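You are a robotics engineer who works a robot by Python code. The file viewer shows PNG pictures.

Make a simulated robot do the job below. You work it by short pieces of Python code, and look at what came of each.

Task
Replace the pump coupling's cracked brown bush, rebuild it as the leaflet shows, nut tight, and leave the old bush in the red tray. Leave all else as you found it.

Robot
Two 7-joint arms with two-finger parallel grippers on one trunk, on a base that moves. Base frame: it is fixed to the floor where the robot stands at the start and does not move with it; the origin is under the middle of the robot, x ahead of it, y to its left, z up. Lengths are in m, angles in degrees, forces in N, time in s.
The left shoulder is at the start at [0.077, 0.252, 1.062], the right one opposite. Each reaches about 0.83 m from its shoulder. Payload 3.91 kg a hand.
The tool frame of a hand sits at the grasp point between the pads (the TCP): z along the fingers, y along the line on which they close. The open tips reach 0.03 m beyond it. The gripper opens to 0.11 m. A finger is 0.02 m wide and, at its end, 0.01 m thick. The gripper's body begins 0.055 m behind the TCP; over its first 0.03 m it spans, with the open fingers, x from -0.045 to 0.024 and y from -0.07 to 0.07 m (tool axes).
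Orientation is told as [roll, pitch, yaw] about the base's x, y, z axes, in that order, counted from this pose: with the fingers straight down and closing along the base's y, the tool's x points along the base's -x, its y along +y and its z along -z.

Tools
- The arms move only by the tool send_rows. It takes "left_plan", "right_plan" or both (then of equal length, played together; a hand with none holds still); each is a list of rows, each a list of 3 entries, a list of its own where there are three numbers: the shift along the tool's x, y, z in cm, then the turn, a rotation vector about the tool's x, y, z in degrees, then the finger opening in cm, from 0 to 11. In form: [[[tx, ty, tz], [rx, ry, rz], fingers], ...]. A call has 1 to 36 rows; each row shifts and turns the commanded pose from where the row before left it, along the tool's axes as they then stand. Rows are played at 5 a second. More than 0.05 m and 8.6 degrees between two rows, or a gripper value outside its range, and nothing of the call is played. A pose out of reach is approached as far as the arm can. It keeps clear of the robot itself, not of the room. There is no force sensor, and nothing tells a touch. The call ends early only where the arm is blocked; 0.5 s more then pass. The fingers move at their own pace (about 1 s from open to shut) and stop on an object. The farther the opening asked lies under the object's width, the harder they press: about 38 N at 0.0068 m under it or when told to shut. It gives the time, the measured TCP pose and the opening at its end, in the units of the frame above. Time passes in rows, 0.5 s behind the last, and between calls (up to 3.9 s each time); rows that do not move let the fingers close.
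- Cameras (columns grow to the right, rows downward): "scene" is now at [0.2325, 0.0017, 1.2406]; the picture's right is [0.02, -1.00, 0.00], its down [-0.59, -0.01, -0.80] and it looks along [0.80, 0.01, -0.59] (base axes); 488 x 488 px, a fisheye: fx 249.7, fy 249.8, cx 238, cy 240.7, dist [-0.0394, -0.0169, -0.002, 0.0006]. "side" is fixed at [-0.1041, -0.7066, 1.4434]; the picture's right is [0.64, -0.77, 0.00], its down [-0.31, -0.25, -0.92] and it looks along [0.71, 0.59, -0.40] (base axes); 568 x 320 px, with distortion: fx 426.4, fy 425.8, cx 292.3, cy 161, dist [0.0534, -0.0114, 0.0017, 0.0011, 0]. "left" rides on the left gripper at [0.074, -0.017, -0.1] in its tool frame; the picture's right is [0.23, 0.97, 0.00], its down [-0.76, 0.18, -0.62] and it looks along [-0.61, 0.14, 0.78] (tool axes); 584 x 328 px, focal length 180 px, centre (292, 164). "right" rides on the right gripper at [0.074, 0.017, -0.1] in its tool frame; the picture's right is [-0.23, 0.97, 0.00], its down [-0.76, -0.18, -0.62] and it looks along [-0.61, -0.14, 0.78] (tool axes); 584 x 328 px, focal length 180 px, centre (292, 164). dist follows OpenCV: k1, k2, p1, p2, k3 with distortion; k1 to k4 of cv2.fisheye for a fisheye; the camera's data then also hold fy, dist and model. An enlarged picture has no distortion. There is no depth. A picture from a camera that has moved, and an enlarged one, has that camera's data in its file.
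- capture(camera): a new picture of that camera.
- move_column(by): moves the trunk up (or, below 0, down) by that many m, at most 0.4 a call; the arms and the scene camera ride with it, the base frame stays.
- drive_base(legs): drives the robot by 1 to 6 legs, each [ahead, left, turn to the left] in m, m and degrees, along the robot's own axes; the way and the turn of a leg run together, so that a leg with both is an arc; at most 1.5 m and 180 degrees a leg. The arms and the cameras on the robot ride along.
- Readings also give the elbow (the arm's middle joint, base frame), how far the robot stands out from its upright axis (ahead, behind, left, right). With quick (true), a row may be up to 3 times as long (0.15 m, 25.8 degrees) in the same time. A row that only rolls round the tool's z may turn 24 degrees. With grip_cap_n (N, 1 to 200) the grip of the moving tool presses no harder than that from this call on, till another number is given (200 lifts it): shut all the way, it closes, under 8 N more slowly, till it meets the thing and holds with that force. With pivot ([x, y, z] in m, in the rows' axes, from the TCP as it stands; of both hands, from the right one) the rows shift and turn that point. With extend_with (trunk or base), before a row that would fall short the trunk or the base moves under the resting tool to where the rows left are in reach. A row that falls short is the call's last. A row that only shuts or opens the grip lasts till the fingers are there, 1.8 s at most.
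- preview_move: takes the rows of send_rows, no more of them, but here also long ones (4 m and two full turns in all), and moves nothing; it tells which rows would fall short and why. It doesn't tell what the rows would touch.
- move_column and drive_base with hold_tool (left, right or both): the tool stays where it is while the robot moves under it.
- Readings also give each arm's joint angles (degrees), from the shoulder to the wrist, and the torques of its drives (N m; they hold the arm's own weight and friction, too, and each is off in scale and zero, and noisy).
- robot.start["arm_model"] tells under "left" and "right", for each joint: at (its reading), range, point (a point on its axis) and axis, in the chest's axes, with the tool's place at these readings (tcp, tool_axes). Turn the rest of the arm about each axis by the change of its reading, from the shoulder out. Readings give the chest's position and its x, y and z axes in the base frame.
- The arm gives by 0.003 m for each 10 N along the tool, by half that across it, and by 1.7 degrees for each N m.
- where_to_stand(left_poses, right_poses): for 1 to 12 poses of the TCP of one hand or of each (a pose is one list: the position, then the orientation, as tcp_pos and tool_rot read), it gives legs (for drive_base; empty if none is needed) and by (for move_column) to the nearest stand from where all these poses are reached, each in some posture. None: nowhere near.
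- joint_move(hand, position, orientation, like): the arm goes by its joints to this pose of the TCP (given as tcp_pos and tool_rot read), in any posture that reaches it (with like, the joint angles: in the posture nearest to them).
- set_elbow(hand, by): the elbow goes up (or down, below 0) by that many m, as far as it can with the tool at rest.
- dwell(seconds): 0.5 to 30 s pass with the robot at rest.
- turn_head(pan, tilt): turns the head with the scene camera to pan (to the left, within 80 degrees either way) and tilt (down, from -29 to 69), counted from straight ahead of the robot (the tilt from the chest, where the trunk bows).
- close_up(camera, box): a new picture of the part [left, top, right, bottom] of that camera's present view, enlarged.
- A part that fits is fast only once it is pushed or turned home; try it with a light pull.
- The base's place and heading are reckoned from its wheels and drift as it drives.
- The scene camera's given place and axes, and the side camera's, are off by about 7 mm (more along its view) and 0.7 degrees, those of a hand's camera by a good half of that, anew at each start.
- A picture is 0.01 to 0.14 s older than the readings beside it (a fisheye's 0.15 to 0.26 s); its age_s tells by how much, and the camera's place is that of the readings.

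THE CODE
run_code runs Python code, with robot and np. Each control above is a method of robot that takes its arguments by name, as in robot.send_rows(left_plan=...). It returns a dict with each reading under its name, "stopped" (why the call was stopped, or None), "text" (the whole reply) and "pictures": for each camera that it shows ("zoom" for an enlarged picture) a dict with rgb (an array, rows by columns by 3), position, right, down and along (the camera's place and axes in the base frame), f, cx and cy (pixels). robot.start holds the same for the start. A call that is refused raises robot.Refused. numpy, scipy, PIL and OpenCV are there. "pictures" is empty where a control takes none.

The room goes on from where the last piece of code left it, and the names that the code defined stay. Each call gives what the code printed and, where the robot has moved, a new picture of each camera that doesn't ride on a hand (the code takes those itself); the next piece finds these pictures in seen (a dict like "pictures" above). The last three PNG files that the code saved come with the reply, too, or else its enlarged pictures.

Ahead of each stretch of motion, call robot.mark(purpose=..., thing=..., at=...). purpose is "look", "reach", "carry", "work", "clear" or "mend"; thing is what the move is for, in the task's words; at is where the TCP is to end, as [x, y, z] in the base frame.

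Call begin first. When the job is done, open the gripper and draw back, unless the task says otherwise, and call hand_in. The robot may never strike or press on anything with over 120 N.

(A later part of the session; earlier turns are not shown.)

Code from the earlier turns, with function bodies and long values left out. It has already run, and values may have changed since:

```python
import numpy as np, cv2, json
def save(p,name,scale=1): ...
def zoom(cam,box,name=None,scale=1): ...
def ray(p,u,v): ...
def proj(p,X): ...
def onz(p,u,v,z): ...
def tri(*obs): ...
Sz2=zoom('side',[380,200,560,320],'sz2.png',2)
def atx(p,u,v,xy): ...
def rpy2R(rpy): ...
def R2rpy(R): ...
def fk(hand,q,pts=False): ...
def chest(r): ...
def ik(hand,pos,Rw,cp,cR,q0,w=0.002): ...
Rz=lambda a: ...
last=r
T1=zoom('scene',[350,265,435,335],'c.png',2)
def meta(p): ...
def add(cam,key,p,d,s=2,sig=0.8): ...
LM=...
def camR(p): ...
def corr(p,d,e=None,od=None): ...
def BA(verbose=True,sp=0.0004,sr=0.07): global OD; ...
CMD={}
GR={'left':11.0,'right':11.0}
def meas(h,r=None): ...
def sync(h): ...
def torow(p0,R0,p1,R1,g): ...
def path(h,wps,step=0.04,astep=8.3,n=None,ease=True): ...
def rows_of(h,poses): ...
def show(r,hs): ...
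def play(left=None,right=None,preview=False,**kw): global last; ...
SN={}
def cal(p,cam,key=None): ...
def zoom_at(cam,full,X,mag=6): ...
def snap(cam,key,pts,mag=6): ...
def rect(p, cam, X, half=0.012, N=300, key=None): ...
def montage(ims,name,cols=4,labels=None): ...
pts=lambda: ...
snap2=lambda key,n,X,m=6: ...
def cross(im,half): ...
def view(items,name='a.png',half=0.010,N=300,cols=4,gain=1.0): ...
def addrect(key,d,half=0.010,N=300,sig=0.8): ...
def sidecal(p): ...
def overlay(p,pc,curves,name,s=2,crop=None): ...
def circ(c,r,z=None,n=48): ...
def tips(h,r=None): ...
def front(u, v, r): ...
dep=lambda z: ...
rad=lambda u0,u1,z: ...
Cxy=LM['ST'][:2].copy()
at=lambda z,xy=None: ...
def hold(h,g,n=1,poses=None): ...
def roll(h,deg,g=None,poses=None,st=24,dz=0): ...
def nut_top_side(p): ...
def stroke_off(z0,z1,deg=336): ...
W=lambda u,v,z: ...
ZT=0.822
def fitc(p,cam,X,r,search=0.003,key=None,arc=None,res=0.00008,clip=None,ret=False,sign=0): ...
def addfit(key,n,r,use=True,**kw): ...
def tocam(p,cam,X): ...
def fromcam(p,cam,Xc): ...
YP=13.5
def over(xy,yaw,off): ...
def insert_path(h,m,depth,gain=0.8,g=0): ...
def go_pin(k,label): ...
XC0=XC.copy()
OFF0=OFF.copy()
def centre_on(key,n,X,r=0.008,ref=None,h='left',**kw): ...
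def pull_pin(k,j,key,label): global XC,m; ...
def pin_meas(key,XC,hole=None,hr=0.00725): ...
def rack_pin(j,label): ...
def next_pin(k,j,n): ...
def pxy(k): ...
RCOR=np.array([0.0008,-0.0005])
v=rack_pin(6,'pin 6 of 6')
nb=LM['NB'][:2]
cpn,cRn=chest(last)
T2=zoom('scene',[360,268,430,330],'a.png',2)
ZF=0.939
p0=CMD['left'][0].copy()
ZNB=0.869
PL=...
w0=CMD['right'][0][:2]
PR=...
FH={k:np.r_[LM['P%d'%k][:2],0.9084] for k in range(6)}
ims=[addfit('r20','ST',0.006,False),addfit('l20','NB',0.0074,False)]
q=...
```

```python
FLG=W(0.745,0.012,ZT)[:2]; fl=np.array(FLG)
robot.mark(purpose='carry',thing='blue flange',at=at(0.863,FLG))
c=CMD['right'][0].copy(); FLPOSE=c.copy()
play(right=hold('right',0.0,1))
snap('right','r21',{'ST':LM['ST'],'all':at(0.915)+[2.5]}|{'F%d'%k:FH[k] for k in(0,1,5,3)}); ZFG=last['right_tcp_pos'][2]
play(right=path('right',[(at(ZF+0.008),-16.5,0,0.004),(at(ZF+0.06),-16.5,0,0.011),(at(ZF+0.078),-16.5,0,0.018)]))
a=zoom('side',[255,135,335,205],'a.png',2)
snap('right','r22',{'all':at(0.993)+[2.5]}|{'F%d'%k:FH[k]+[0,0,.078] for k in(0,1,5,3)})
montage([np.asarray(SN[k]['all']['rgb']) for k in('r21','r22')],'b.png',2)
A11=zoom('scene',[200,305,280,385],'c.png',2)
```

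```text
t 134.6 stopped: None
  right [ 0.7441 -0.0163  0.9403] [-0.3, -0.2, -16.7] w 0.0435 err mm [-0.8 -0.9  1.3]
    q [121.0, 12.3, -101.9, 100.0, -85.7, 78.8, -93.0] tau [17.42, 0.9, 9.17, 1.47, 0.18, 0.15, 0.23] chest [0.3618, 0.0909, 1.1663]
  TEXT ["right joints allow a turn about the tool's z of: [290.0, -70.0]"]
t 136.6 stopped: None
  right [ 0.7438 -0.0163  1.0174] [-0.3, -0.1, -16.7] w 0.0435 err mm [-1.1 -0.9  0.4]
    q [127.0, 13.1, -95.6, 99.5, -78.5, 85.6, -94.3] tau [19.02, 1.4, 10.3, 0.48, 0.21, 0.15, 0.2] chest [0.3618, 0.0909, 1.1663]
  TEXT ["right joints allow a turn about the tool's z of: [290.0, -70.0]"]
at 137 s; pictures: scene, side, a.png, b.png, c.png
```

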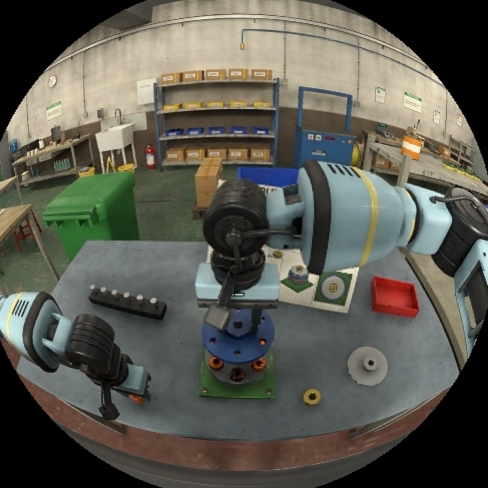

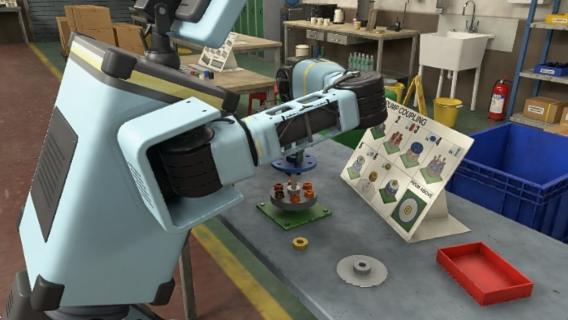

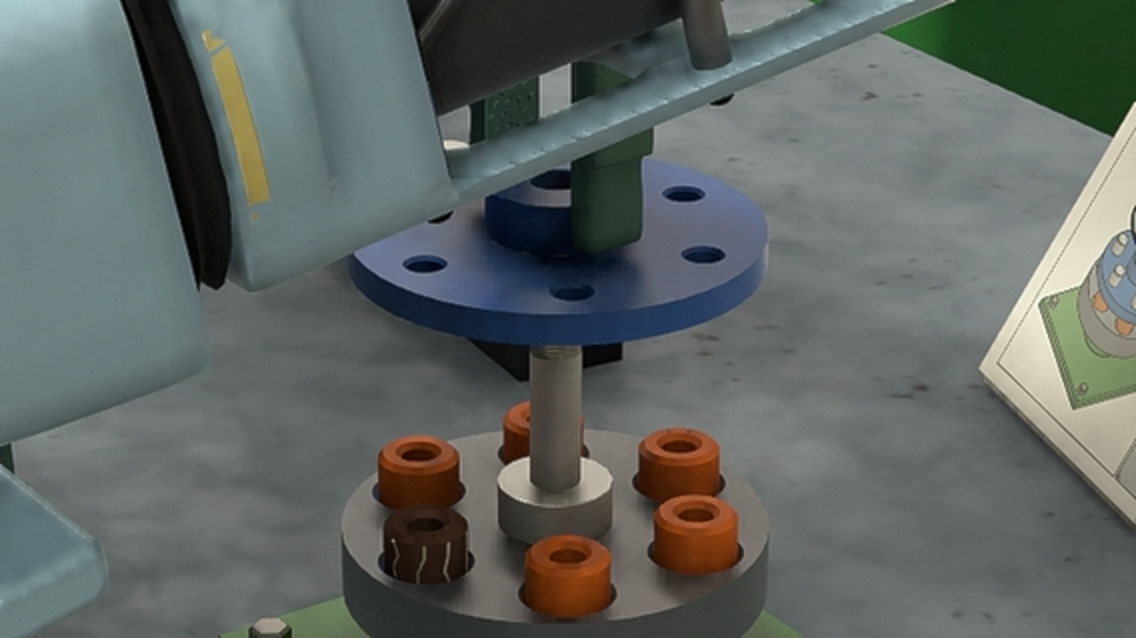

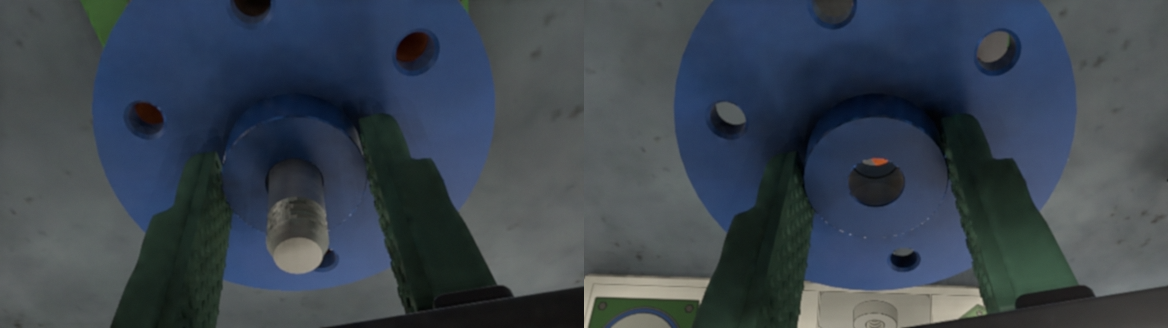

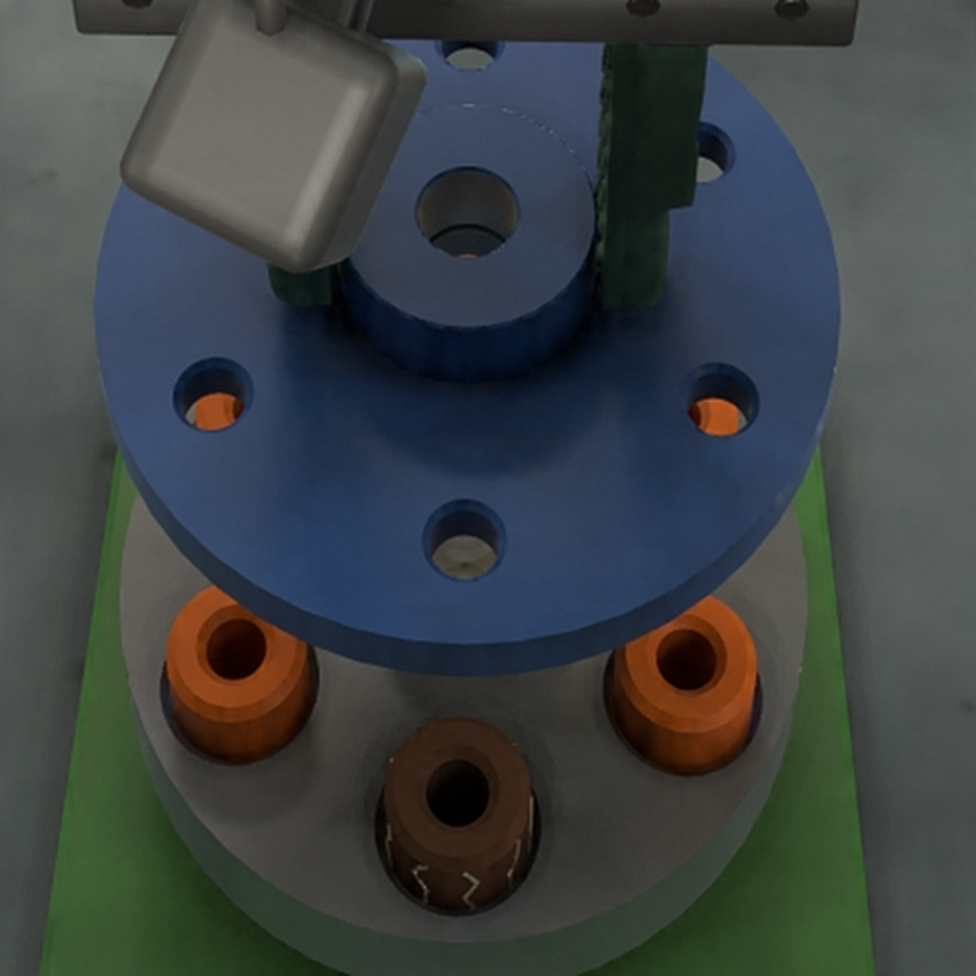

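```python
P=path('right',[(at(1.017,Cxy*.7+fl*.3),-16.5,0,0.03),(at(0.995,Cxy*.25+fl*.75),-16.5,0,0.035),(at(0.95,Cxy*.02+fl*.98),-16.5,0,0.035),(at(0.89,FLG),-16.5,0,0.03),(at(0.871,FLG),-16.5,0,0.011),(at(0.8622,FLG),-16.5,0,0.0045)])
play(right=P)
snap('right','r23',{'all':at(0.838,FLG)+[2.5]})
Sfull=robot.capture(camera='side')['pictures']['side']
fs0=zoom_at('side',Sfull,at(ZT+.02,FLG),5); save(fs0,'a.png',2)
A12=zoom('scene',[200,305,280,385],'c.png',2)
```

```text
t 139.7 stopped: None
  right [ 0.7183 -0.1933  0.865 ] [-0.2, -0.2, -16.6] w 0.0435 err mm [-1.1  0.5  2.8]
    q [113.5, 38.9, -107.6, 108.0, -96.6, 73.0, -109.5] tau [17.23, 0.06, 9.24, 2.4, 0.41, 0.14, 0.19] chest [0.3613, 0.0922, 1.168]
  TEXT ["right joints allow a turn about the tool's z of: [280.0, -60.0]"]
at 140 s; pictures: scene, side, a.png, c.png
```

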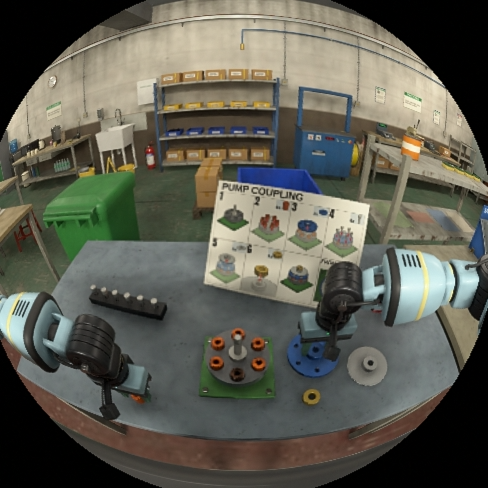

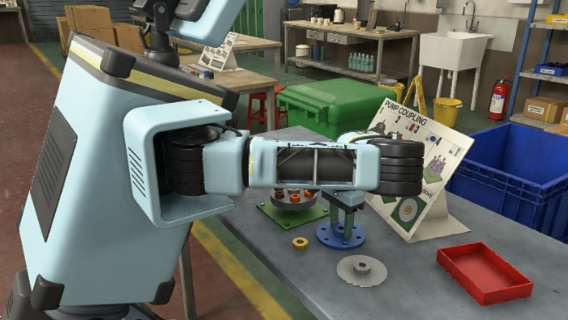

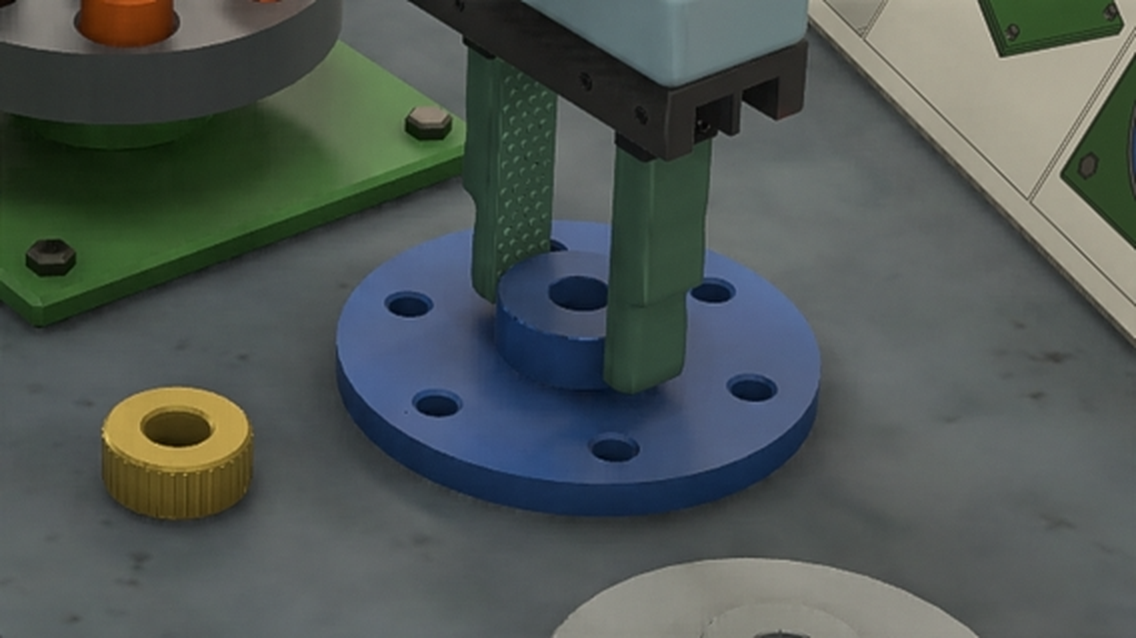

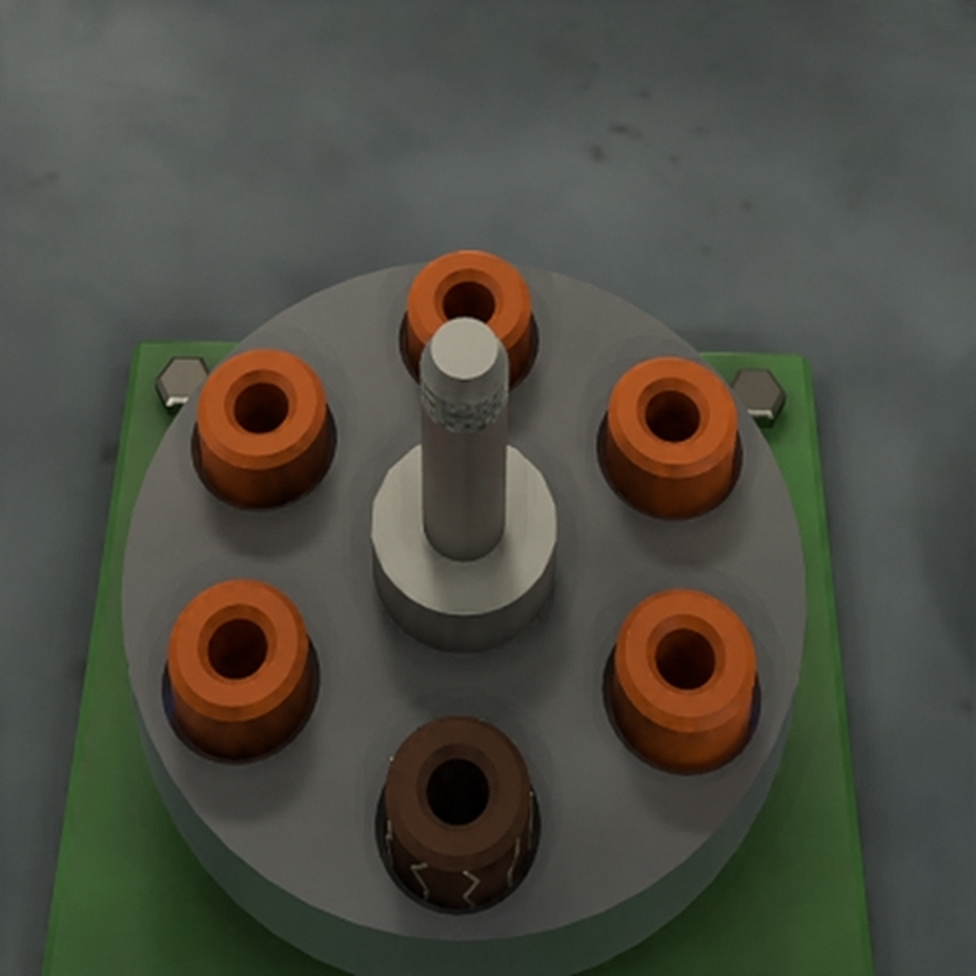

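```python
pc=cal(A12,'scene')
for k,(u,v) in {0:(458,787),1:(686,655),5:(237,644),4:(261,402),2:(673,410)}.items():
    o,d=ray(pc,(u+.5)/2-.5,(v+.5)/2-.5); xy=LM['P%d'%k][:2]; t=((xy-o[:2])@d[:2])/(d[:2]@d[:2]); print(k,o+t*d)
o,d=ray(pc,(464+.5)/2-.5,(349+.5)/2-.5); t=((Cxy-o[:2])@d[:2])/(d[:2]@d[:2]); print('ST',o+t*d)
pcs=sidecal(Sz2)
bot=[onz(pcs,u/2,v/2,0.8216) for u,v in[(397,324),(630,560),(882,503)]]; print(bot, atx(pcs,641/2,487/2,bot[1]))
TRAYc=(bot[0]+bot[2])/2; print(TRAYc)
print('scene tray corner',onz(cal(T1,'scene','s1'),193/2,481/2,0.8216),onz(cal(T2,'scene'),678/2,643/2,0.8216))
FLSET=CMD['right'][0].copy()+[0,0,0.0012]
robot.mark(purpose='clear',thing='blue flange',at=at(0.90,FLG))
P=path('right',[(FLSET,-16.5,0.0)]); P=hold('right',5.8,1,P); play(right=P)
snap('right','r24',{'all':at(0.838,FLG)+[2.5]}|{'F%d'%k:FH[k]-np.r_[Cxy-fl,0.0764] for k in(0,1,5,3)})
b0=LM['P0'][:2].copy()+[0.0005,0.0003]; ZB=0.9135
robot.mark(purpose='reach',thing='cracked brown bush',at=at(ZB,b0))
P=path('right',[(at(0.876,FLG),-16.5,5.8,0.013),(at(0.915,fl*.98+b0*.02),-16.5,5.8,0.025),(at(0.958,fl*.72+b0*.28),-16.5,4.6,0.035),(at(0.962,fl*.12+b0*.88),-16.5,3.7,0.04),(at(0.945,b0),-16.5,3.6,0.016),(at(ZB,b0),-16.5,3.6,0.008)])
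play(right=P)
LM['B0']=np.r_[LM['P0'][:2],0.897]
snap('right','r25',{'B0':LM['B0'],'all':list(LM['B0'])+[3]}); save(SN['r25']['all'],'b.png',1.5)
a=zoom('side',[255,145,335,215],'a.png',2)
```

```text
0 [ 0.6985 -0.0024  0.8966]
1 [ 0.7097 -0.0494  0.8965]
5 [0.7336 0.031  0.8966]
4 [0.7799 0.0172 0.8968]
2 [ 0.7559 -0.063   0.8975]
ST [ 0.7448 -0.016   0.9558]
[array([ 0.7787, -0.4275,  0.8216]), array([ 0.6883, -0.5581,  0.8216]), array([ 0.7867, -0.6263,  0.8216])] [ 0.688  -0.5564  0.8564]
[ 0.7827 -0.5269  0.8216]
scene tray corner [ 0.7765 -0.4276  0.8216] [ 0.685  -0.5603  0.8216]
t 140.3 stopped: None
  right [ 0.7183 -0.1932  0.8651] [-0.2, -0.2, -16.6] w 0.0587 err mm [-1.1  0.6  1.7]
    q [113.5, 38.9, -107.6, 107.9, -96.6, 73.0, -109.5] tau [16.22, 0.42, 8.96, 2.34, 0.21, 0.15, 0.22] chest [0.3612, 0.0923, 1.168]
  TEXT ["right joints allow a turn about the tool's z of: [280.0, -60.0]"]
t 143.6 stopped: None
  right [ 0.6989 -0.0015  0.9146] [0.0, 0.0, -16.6] w 0.0361 err mm [-0.3  0.1  1.1]
    q [117.7, 12.6, -103.1, 108.6, -90.9, 77.2, -83.9] tau [15.91, 0.78, 8.97, 1.41, 0.12, 0.14, 0.19] chest [0.3613, 0.0924, 1.1679]
  TEXT ["right joints allow a turn about the tool's z of: [260.0, -80.0]"]
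at 144 s; pictures: scene, side, b.png, a.png
```

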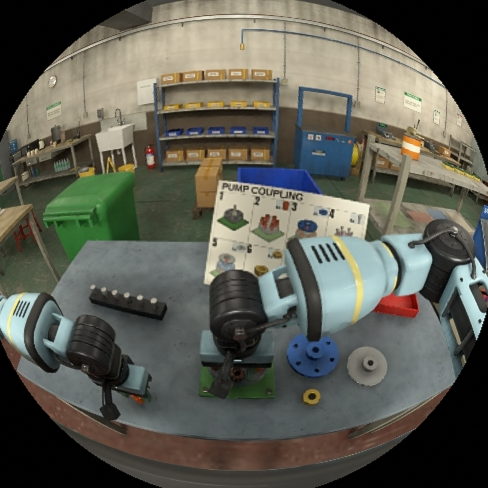

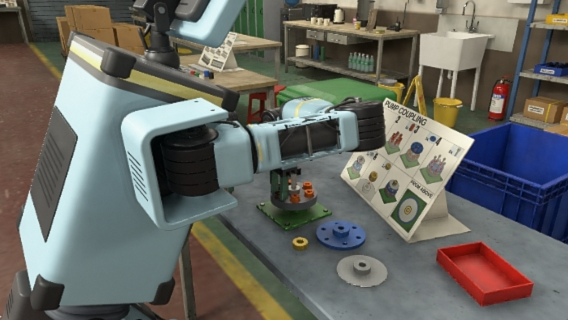

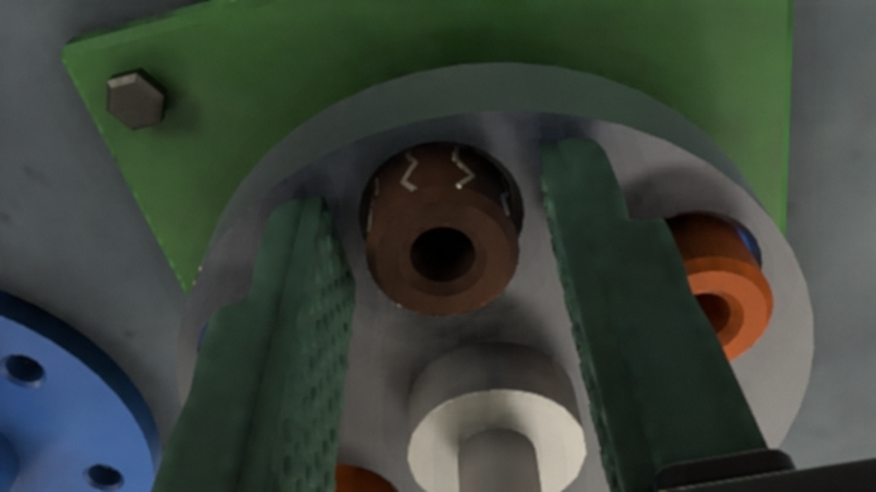

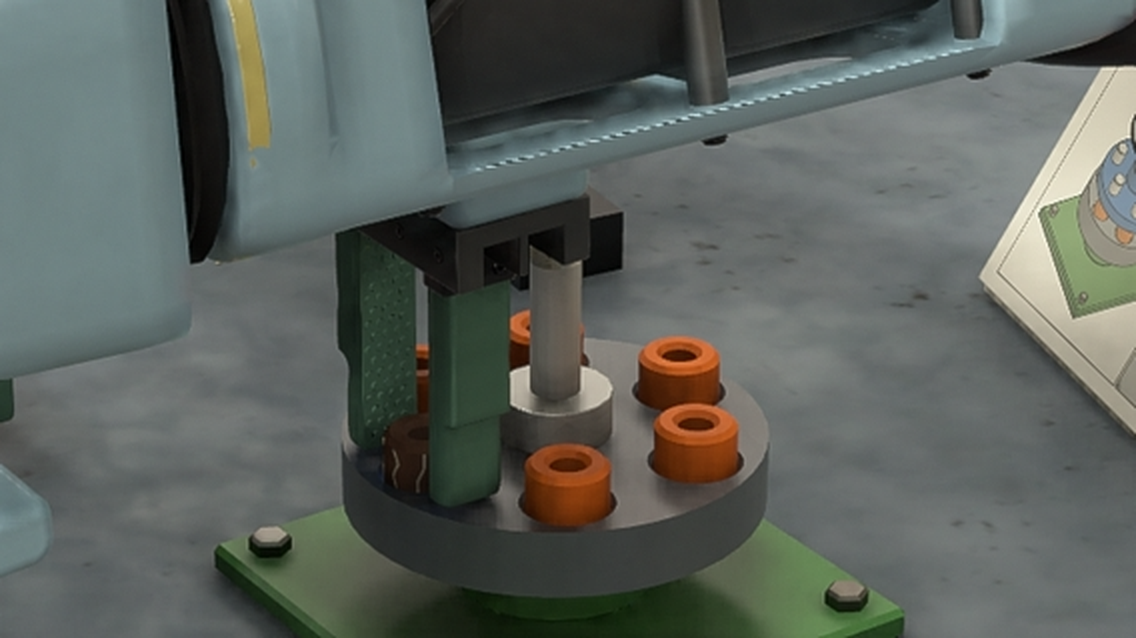

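```python
robot.mark(purpose='work',thing='cracked brown bush (pull out)',at=at(ZB+0.03,b0))
play(right=hold('right',0.0,1)); tau0=np.array(last['right_joint torques'])
snap('right','r26',{'all':list(LM['B0'])+[4]})
play(right=path('right',[(at(ZB+0.006,b0),-16.5,0,0.003),(at(ZB+0.03,b0),-16.5,0,0.006)]))
snap('right','r27',{'all':list(LM['B0']+[0,0,.015])+[4]})
montage([np.asarray(SN[k]['all']['rgb']) for k in('r26','r27')],'b.png',2)
a=zoom('side',[255,145,335,215],'a.png',2)
```

```text
t 144.1 stopped: None
  right [ 0.6989 -0.0016  0.9147] [0.0, -0.1, -16.6] w 0.0249 err mm [-0.3 -0.   1.2]
    q [117.7, 12.6, -103.1, 108.6, -91.0, 77.2, -83.9] tau [16.29, 0.02, 8.83, 2.06, 0.11, 0.08, 0.21] chest [0.3613, 0.0923, 1.1679]
  TEXT ["right joints allow a turn about the tool's z of: [260.0, -80.0]"]
t 145.7 stopped: None
  right [ 0.6989 -0.0018  0.9438] [0.0, 0.0, -16.6] w 0.0249 err mm [-0.3 -0.2  0.3]
    q [120.2, 13.2, -100.4, 109.2, -87.7, 79.6, -84.4] tau [16.99, 0.45, 9.2, 1.53, 0.17, 0.18, 0.17] chest [0.3613, 0.0923, 1.1679]
  TEXT ["right joints allow a turn about the tool's z of: [280.0, -80.0]"]
at 146 s; pictures: scene, side, b.png, a.png
```

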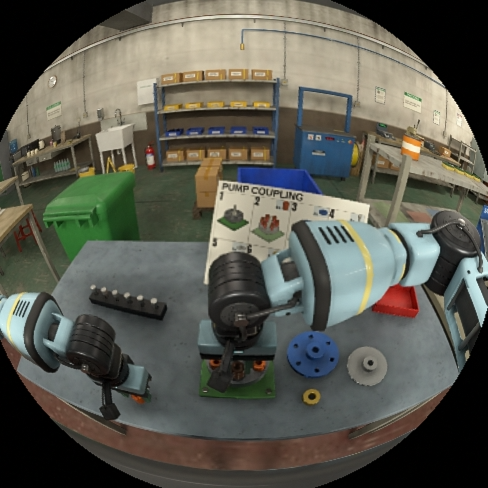

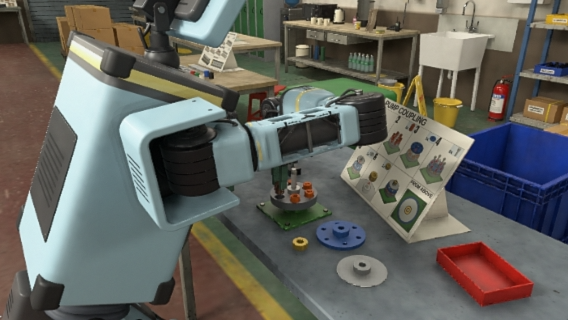

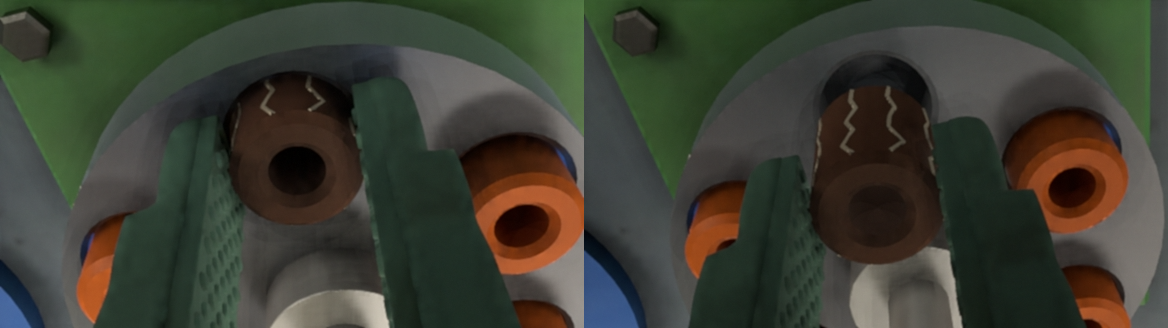

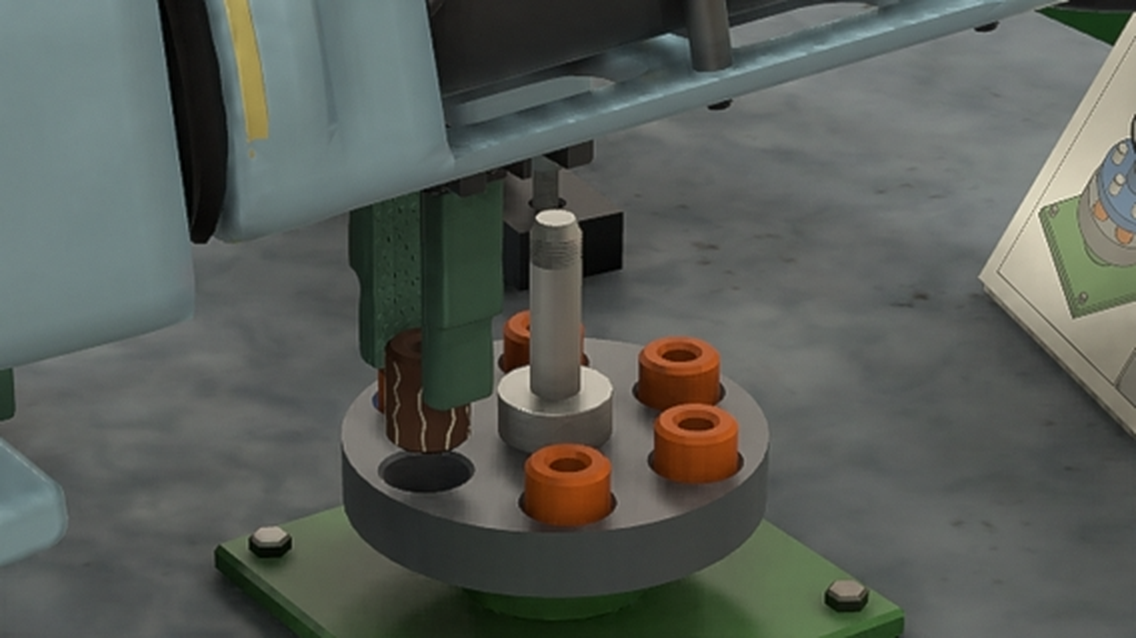

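```python
d,q,vis=centre_on('l20','NB',LM['NB'],r=0.0074)
XB=tocam(SN['l20']['full'],'left',fromcam(SN['l20']['full'],'left',XC0)+[0,0,d[2]])
c=CMD['left'][0].copy(); p0=c[:2]+0.9*d[:2]
TR=np.array([0.768,-0.517]); ZTR=0.8745
pk=over(LM['P0'][:2]+[0.001,0.0003],-16.5,OFF0)
ZBH=0.884+0.007+(c[2]-0.8216)
PL=path('left',[(at(c[2],p0),-16.5,4.0)]); PL=hold('left',0.0,5,PL)
sv=CMD['left'],GR['left']; CMD['left']=(PL[-1][0],PL[-1][1]); GR['left']=0.0
PL+=path('left',[(at(c[2]+0.012,p0),-16.5,0,0.012),(at(0.92,p0*.92+pk*.08),-16.5,0,0.025),(at(0.965,p0*.6+pk*.4),-16.5,0,0.03),(at(0.968,p0*.1+pk*.9),-16.5,0,0.03),(at(0.957,pk),-16.5,0,0.014),(at(ZBH,pk),-16.5,0,0.008)])
CMD['left'],GR['left']=sv
PR=path('right',[(at(0.968,b0),-16.5,0,0.024),(at(0.98,[0.685,-0.06]),-20,0,0.035),(at(0.985,[0.665,-0.27]),-38,0,0.045),(at(0.965,[0.725,-0.46]),-56,0,0.045),(at(0.93,TR),-60,0,0.03),(at(0.89,TR),-60,0,0.02),(at(ZTR,TR),-60,0,0.0055)])
print(len(PL),len(PR),ZBH); play(left=PL,right=PR,preview=True)
```

```text
l20 NB off grip centre mm [ 3.31 -0.85 -0.7 ] 3.0
21 22 0.9384
22 rows: every row is in reach
at 146 s; pictures: scene, side
```

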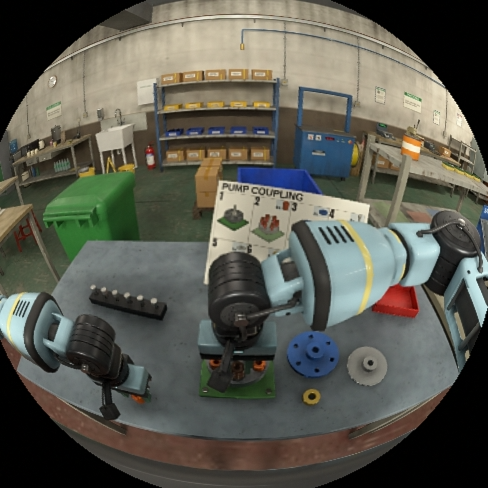

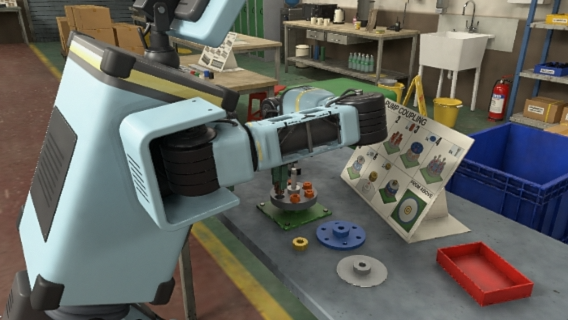

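```python
robot.mark(purpose='carry',thing='old bush to the red tray (right hand), new bush to the hub (left hand)',at=at(ZTR,TR))
play(left=PL,right=PR)
S=snap('left','l21',{}); f=S['full']; X=fromcam(f,'left',XB)
S['b']=zoom_at('left',f,X-[0,0,0.02],4.5); save(S['b'],'b.png',2)
top,q1,v1=fitc(S['b'],'left',X,0.0074,search=0.002); dd=cal(f,'left')['position']-top; a0=np.degrees(np.arctan2(dd[1],dd[0]))
bot,q2,v2=fitc(S['b'],'left',top-[0,0,0.030],0.013,search=0.002,arc=(a0-80,a0+80))
pk_,q3,v3=fitc(S['b'],'left',np.r_[top[:2],0.884],0.015,search=0.003,arc=(a0-95,a0+95))
print(top,q1,bot,q2,pk_,q3); montage([v1,v2,v3],'c.png')
Sfull=robot.capture(camera='side')['pictures']['side']
ts0=zoom_at('side',Sfull,at(ZT+.03,TR),4); save(ts0,'a.png',2)
snap('right','r28',{'b':at(0.84,TR)+[3]})
```

```text
t 150.4 stopped: None
  left [ 0.6991 -0.001   0.9389] [-0.1, 0.0, -16.7] w 0.0246 err mm [-1.3  1.   0.5]
    q [111.4, 15.7, -93.2, 110.1, -93.8, 87.2, -85.7] tau [17.48, 0.43, 7.59, 1.52, -0.18, -0.18, 0.15] chest [0.3609, 0.0925, 1.1715]
  right [ 0.7685 -0.5169  0.8753] [0.0, 0.2, -59.7] w 0.0249 err mm [0.5 0.1 0.8]
    q [109.7, 47.9, -102.2, 55.6, -83.4, 75.7, -129.3] tau [19.19, 1.48, 7.33, 1.41, 0.14, 0.09, 0.27] chest [0.3609, 0.0925, 1.1715]
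  TEXT ["left joints allow a turn about the tool's z of: [80.0, -260.0]", "right joints allow a turn about the tool's z of: [300.0, -40.0]"]
[0.6988 0.0002 0.9248] 2.424855580506939 [0.6983 0.0004 0.8948] 3.2441628948463226 [ 0.6999 -0.0006  0.884 ] 2.5298966838692967
at 150 s; pictures: scene, side, b.png, c.png, a.png
```

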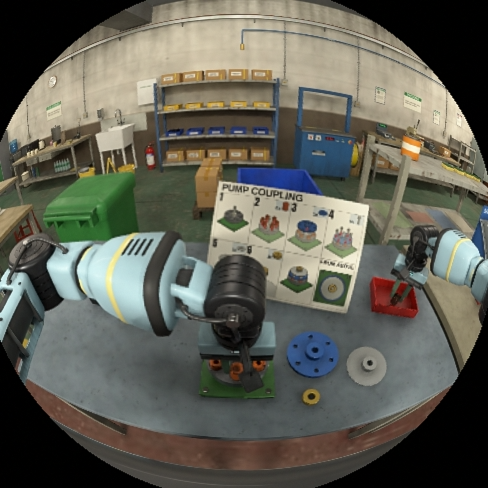

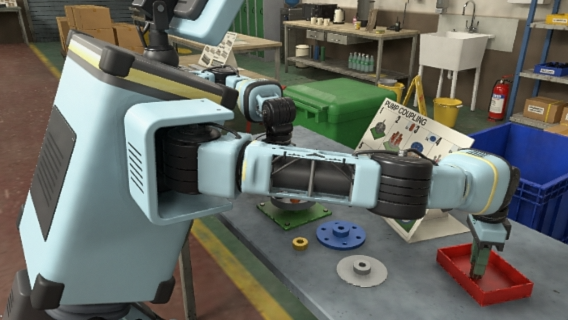

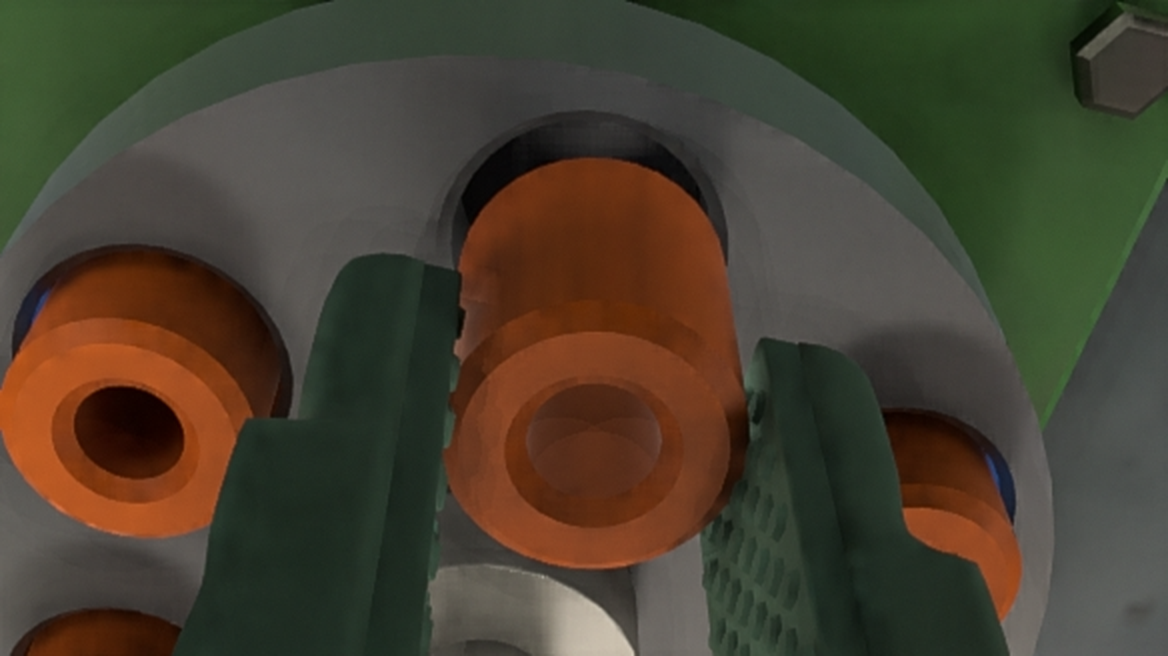

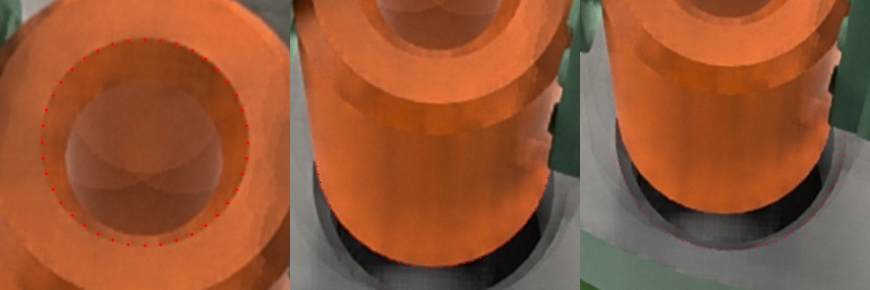

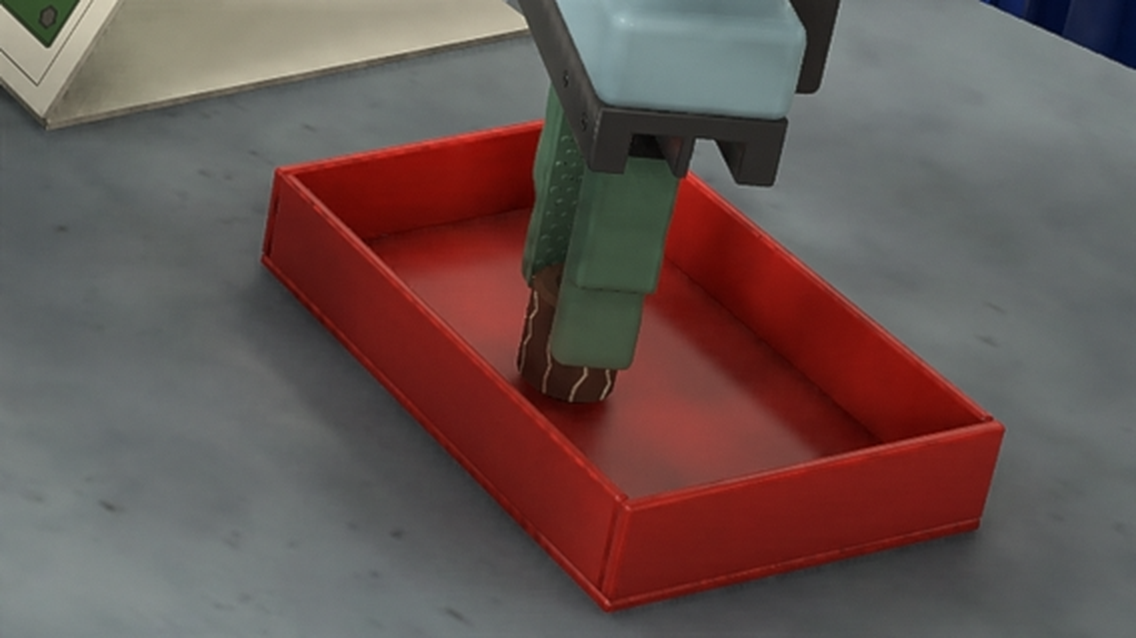

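```python
B1,q,v=fitc(S['b'],'left',np.r_[LM['P1'][:2],0.897],0.0074); print('B1',(B1[:2]-LM['P1'][:2])*1e3,q,'pocket by B1',LM['P0'][:2]+B1[:2]-LM['P1'][:2])
c=CMD['left'][0].copy(); xy=c[:2]+[0.0011,-0.0008]; zend=c[2]-0.0292
PL=path('left',[(at(c[2]-0.005,xy),None,0,0.005),(at(c[2]-0.014,xy),None,0,0.003),(at(zend,xy),None,0,0.004)])
PR=hold('right',3.8,4)
sv=GR['right']; GR['right']=3.8; PR+=path('right',[(at(0.888,TR),-60,3.8,0.014),(at(0.94,TR),-58,4.2,0.026)]); GR['right']=sv
robot.mark(purpose='work',thing='new bush (press into the hub); old bush let go in the red tray',at=at(zend,xy))
play(left=PL,right=PR)
S=snap('left','l22',{}); f=S['full']; X=fromcam(f,'left',XB); S['b']=zoom_at('left',f,X-[0,0,0.005],4.5); save(S['b'],'b.png',2)
top,q1,v1=fitc(S['b'],'left',np.r_[X[:2],0.897],0.0074,search=0.003); B1,q,v=fitc(S['b'],'left',np.r_[LM['P1'][:2],0.897],0.0074)
print('in-hand top',X,'as at 0.897',top,'B1',B1,(top-B1)[:2]-(LM['P0']-LM['P1'])[:2])
ts1=zoom_at('side',Sfull,at(ZT+.03,TR),4); save(ts1,'a.png',2)
```

```text
B1 [2.16 0.14] 2.1666480841441507 pocket by B1 [ 0.7008 -0.0018]
t 152.5 stopped: None
  left [ 0.7006 -0.0033  0.9137] [-0.1, -0.1, -16.8] w 0.0246 err mm [-0.9 -0.5  4.5]
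    q [109.0, 15.5, -95.3, 109.1, -96.9, 85.3, -86.2] tau [15.0, 0.32, 5.79, 1.17, -0.22, -0.4, 0.06] chest [0.3602, 0.0921, 1.1712]
  right [ 0.7659 -0.5163  0.941 ] [0.2, 0.1, -57.9] w 0.0419 err mm [-2.1  0.7  1. ]
    q [116.0, 50.1, -100.6, 59.4, -84.1, 82.7, -129.6] tau [17.99, -0.61, 7.9, 0.83, 0.21, 0.15, 0.19] chest [0.3602, 0.0921, 1.1712]
  TEXT ["left joints allow a turn about the tool's z of: [80.0, -260.0]", "right joints allow a turn about the tool's z of: [300.0, -40.0]"]
in-hand top [ 0.698  -0.001   0.8978] as at 0.897 [ 0.6986 -0.001   0.897 ] B1 [ 0.7107 -0.0492  0.897 ] [-0.0007  0.0014]
at 153 s; pictures: scene, side, b.png, a.png
```

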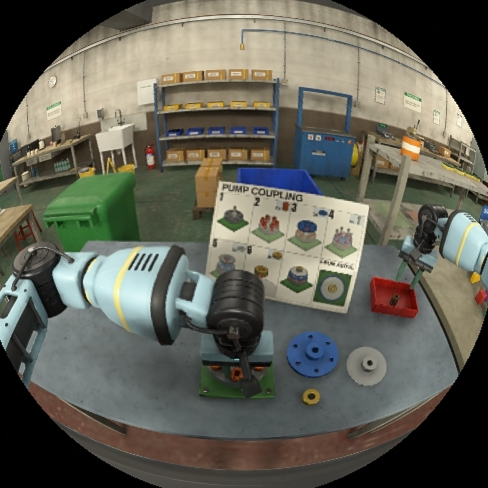

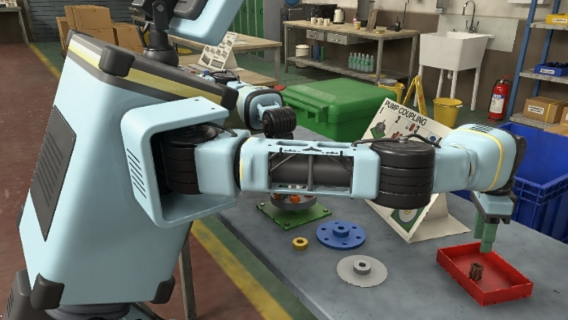

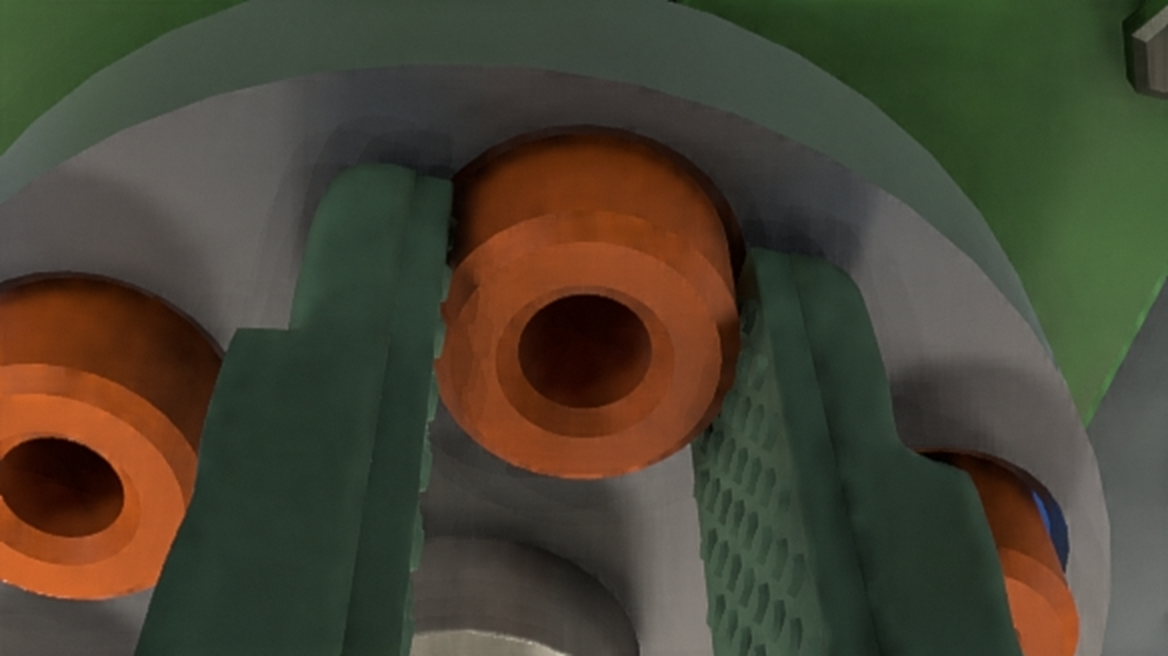

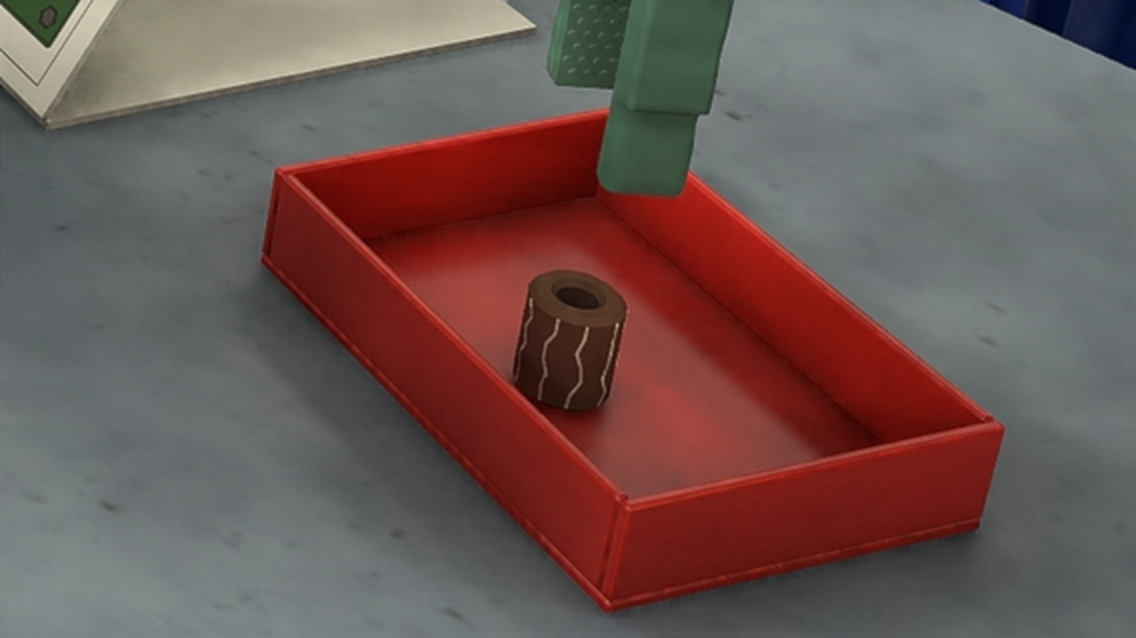

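```python
c=CMD['left'][0].copy()
robot.mark(purpose='clear',thing='new bush',at=at(c[2]+0.003,c[:2]))
P=path('left',[(at(c[2]+0.003,c[:2]),None,0.0)]); P=hold('left',3.6,1,P); play(left=P)
ZR=0.8922
def rxy(j): return over(LM['H%d'%j][:2]+RCOR,YP,OFF0)
t=rxy(6); p0=c[:2]
PL=path('left',[(at(c[2]+0.018,p0),-16.5,3.6,0.015),(at(0.96,p0),-15,3.6,0.03),(at(0.992,p0*.85+t*.15+[0,0.012]),-8,3.4,0.03),(at(0.98,p0*.35+t*.65),8,2.9,0.04),(at(0.94,p0*.04+t*.96),YP,2.9,0.035),(at(0.912,t),YP,2.9,0.016),(at(ZR,t),YP,2.9,0.008)])
PR=path('right',[(at(0.965,[0.735,-0.46]),-50,4.6,0.035),(at(0.96,[0.70,-0.32]),-30,5.8,0.035),(at(0.925,[0.716,-0.205]),-18,5.8,0.03),(at(0.89,FLG),-16.5,5.8,0.018),(FLSET,-16.5,5.8,0.008)])
print(len(PL),len(PR))
robot.mark(purpose='reach',thing='blue flange (right hand) and first pin (left hand)',at=[float(x) for x in FLSET])
play(left=PL,right=PR)
A13=zoom('scene',[200,305,280,385],'c.png',2)
a=zoom('side',[255,145,335,215],'a.png',2)
snap('right','r29',{'all':at(0.838,FLG)+[2.5]}|{'F%d'%k:FH[k]-np.r_[Cxy-fl,0.0764] for k in(0,1,5,3)})
montage([np.asarray(SN[k]['all']['rgb']) for k in('r20','r21','r24','r29')],'b.png',2)
```

```text
t 153.2 stopped: None
  left [ 0.7006 -0.0034  0.9135] [-0.1, 0.0, -16.8] w 0.0357 err mm [-0.9 -0.6  1.3]
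    q [109.0, 15.5, -95.3, 109.2, -96.9, 85.4, -86.2] tau [18.22, 0.38, 7.68, 1.92, -0.12, -0.05, 0.16] chest [0.3607, 0.0916, 1.171]
  TEXT ["left joints allow a turn about the tool's z of: [80.0, -260.0]"]
18 20
t 157.7 stopped: None
  left [0.9484 0.1524 0.892 ] [-0.1, 0.1, 13.6] w 0.0288 err mm [-0.4  0.8 -0.2]
    q [107.5, 34.2, -92.8, 78.1, -94.0, 82.3, -105.8] tau [21.77, 1.31, 7.65, 1.31, -0.08, -0.07, 0.07] chest [0.3619, 0.0922, 1.1691]
  right [ 0.7179 -0.1936  0.863 ] [-0.2, -0.2, -16.5] w 0.058 err mm [-1.5  0.2 -0.4]
    q [112.5, 38.9, -106.9, 107.8, -97.2, 73.4, -109.6] tau [16.48, -0.23, 8.24, 2.53, 0.09, 0.07, 0.17] chest [0.3619, 0.0922, 1.1691]
  TEXT ["left joints allow a turn about the tool's z of: [60.0, -280.0]", "right joints allow a turn about the tool's z of: [280.0, -60.0]"]
at 158 s; pictures: scene, side, c.png, a.png, b.png
```

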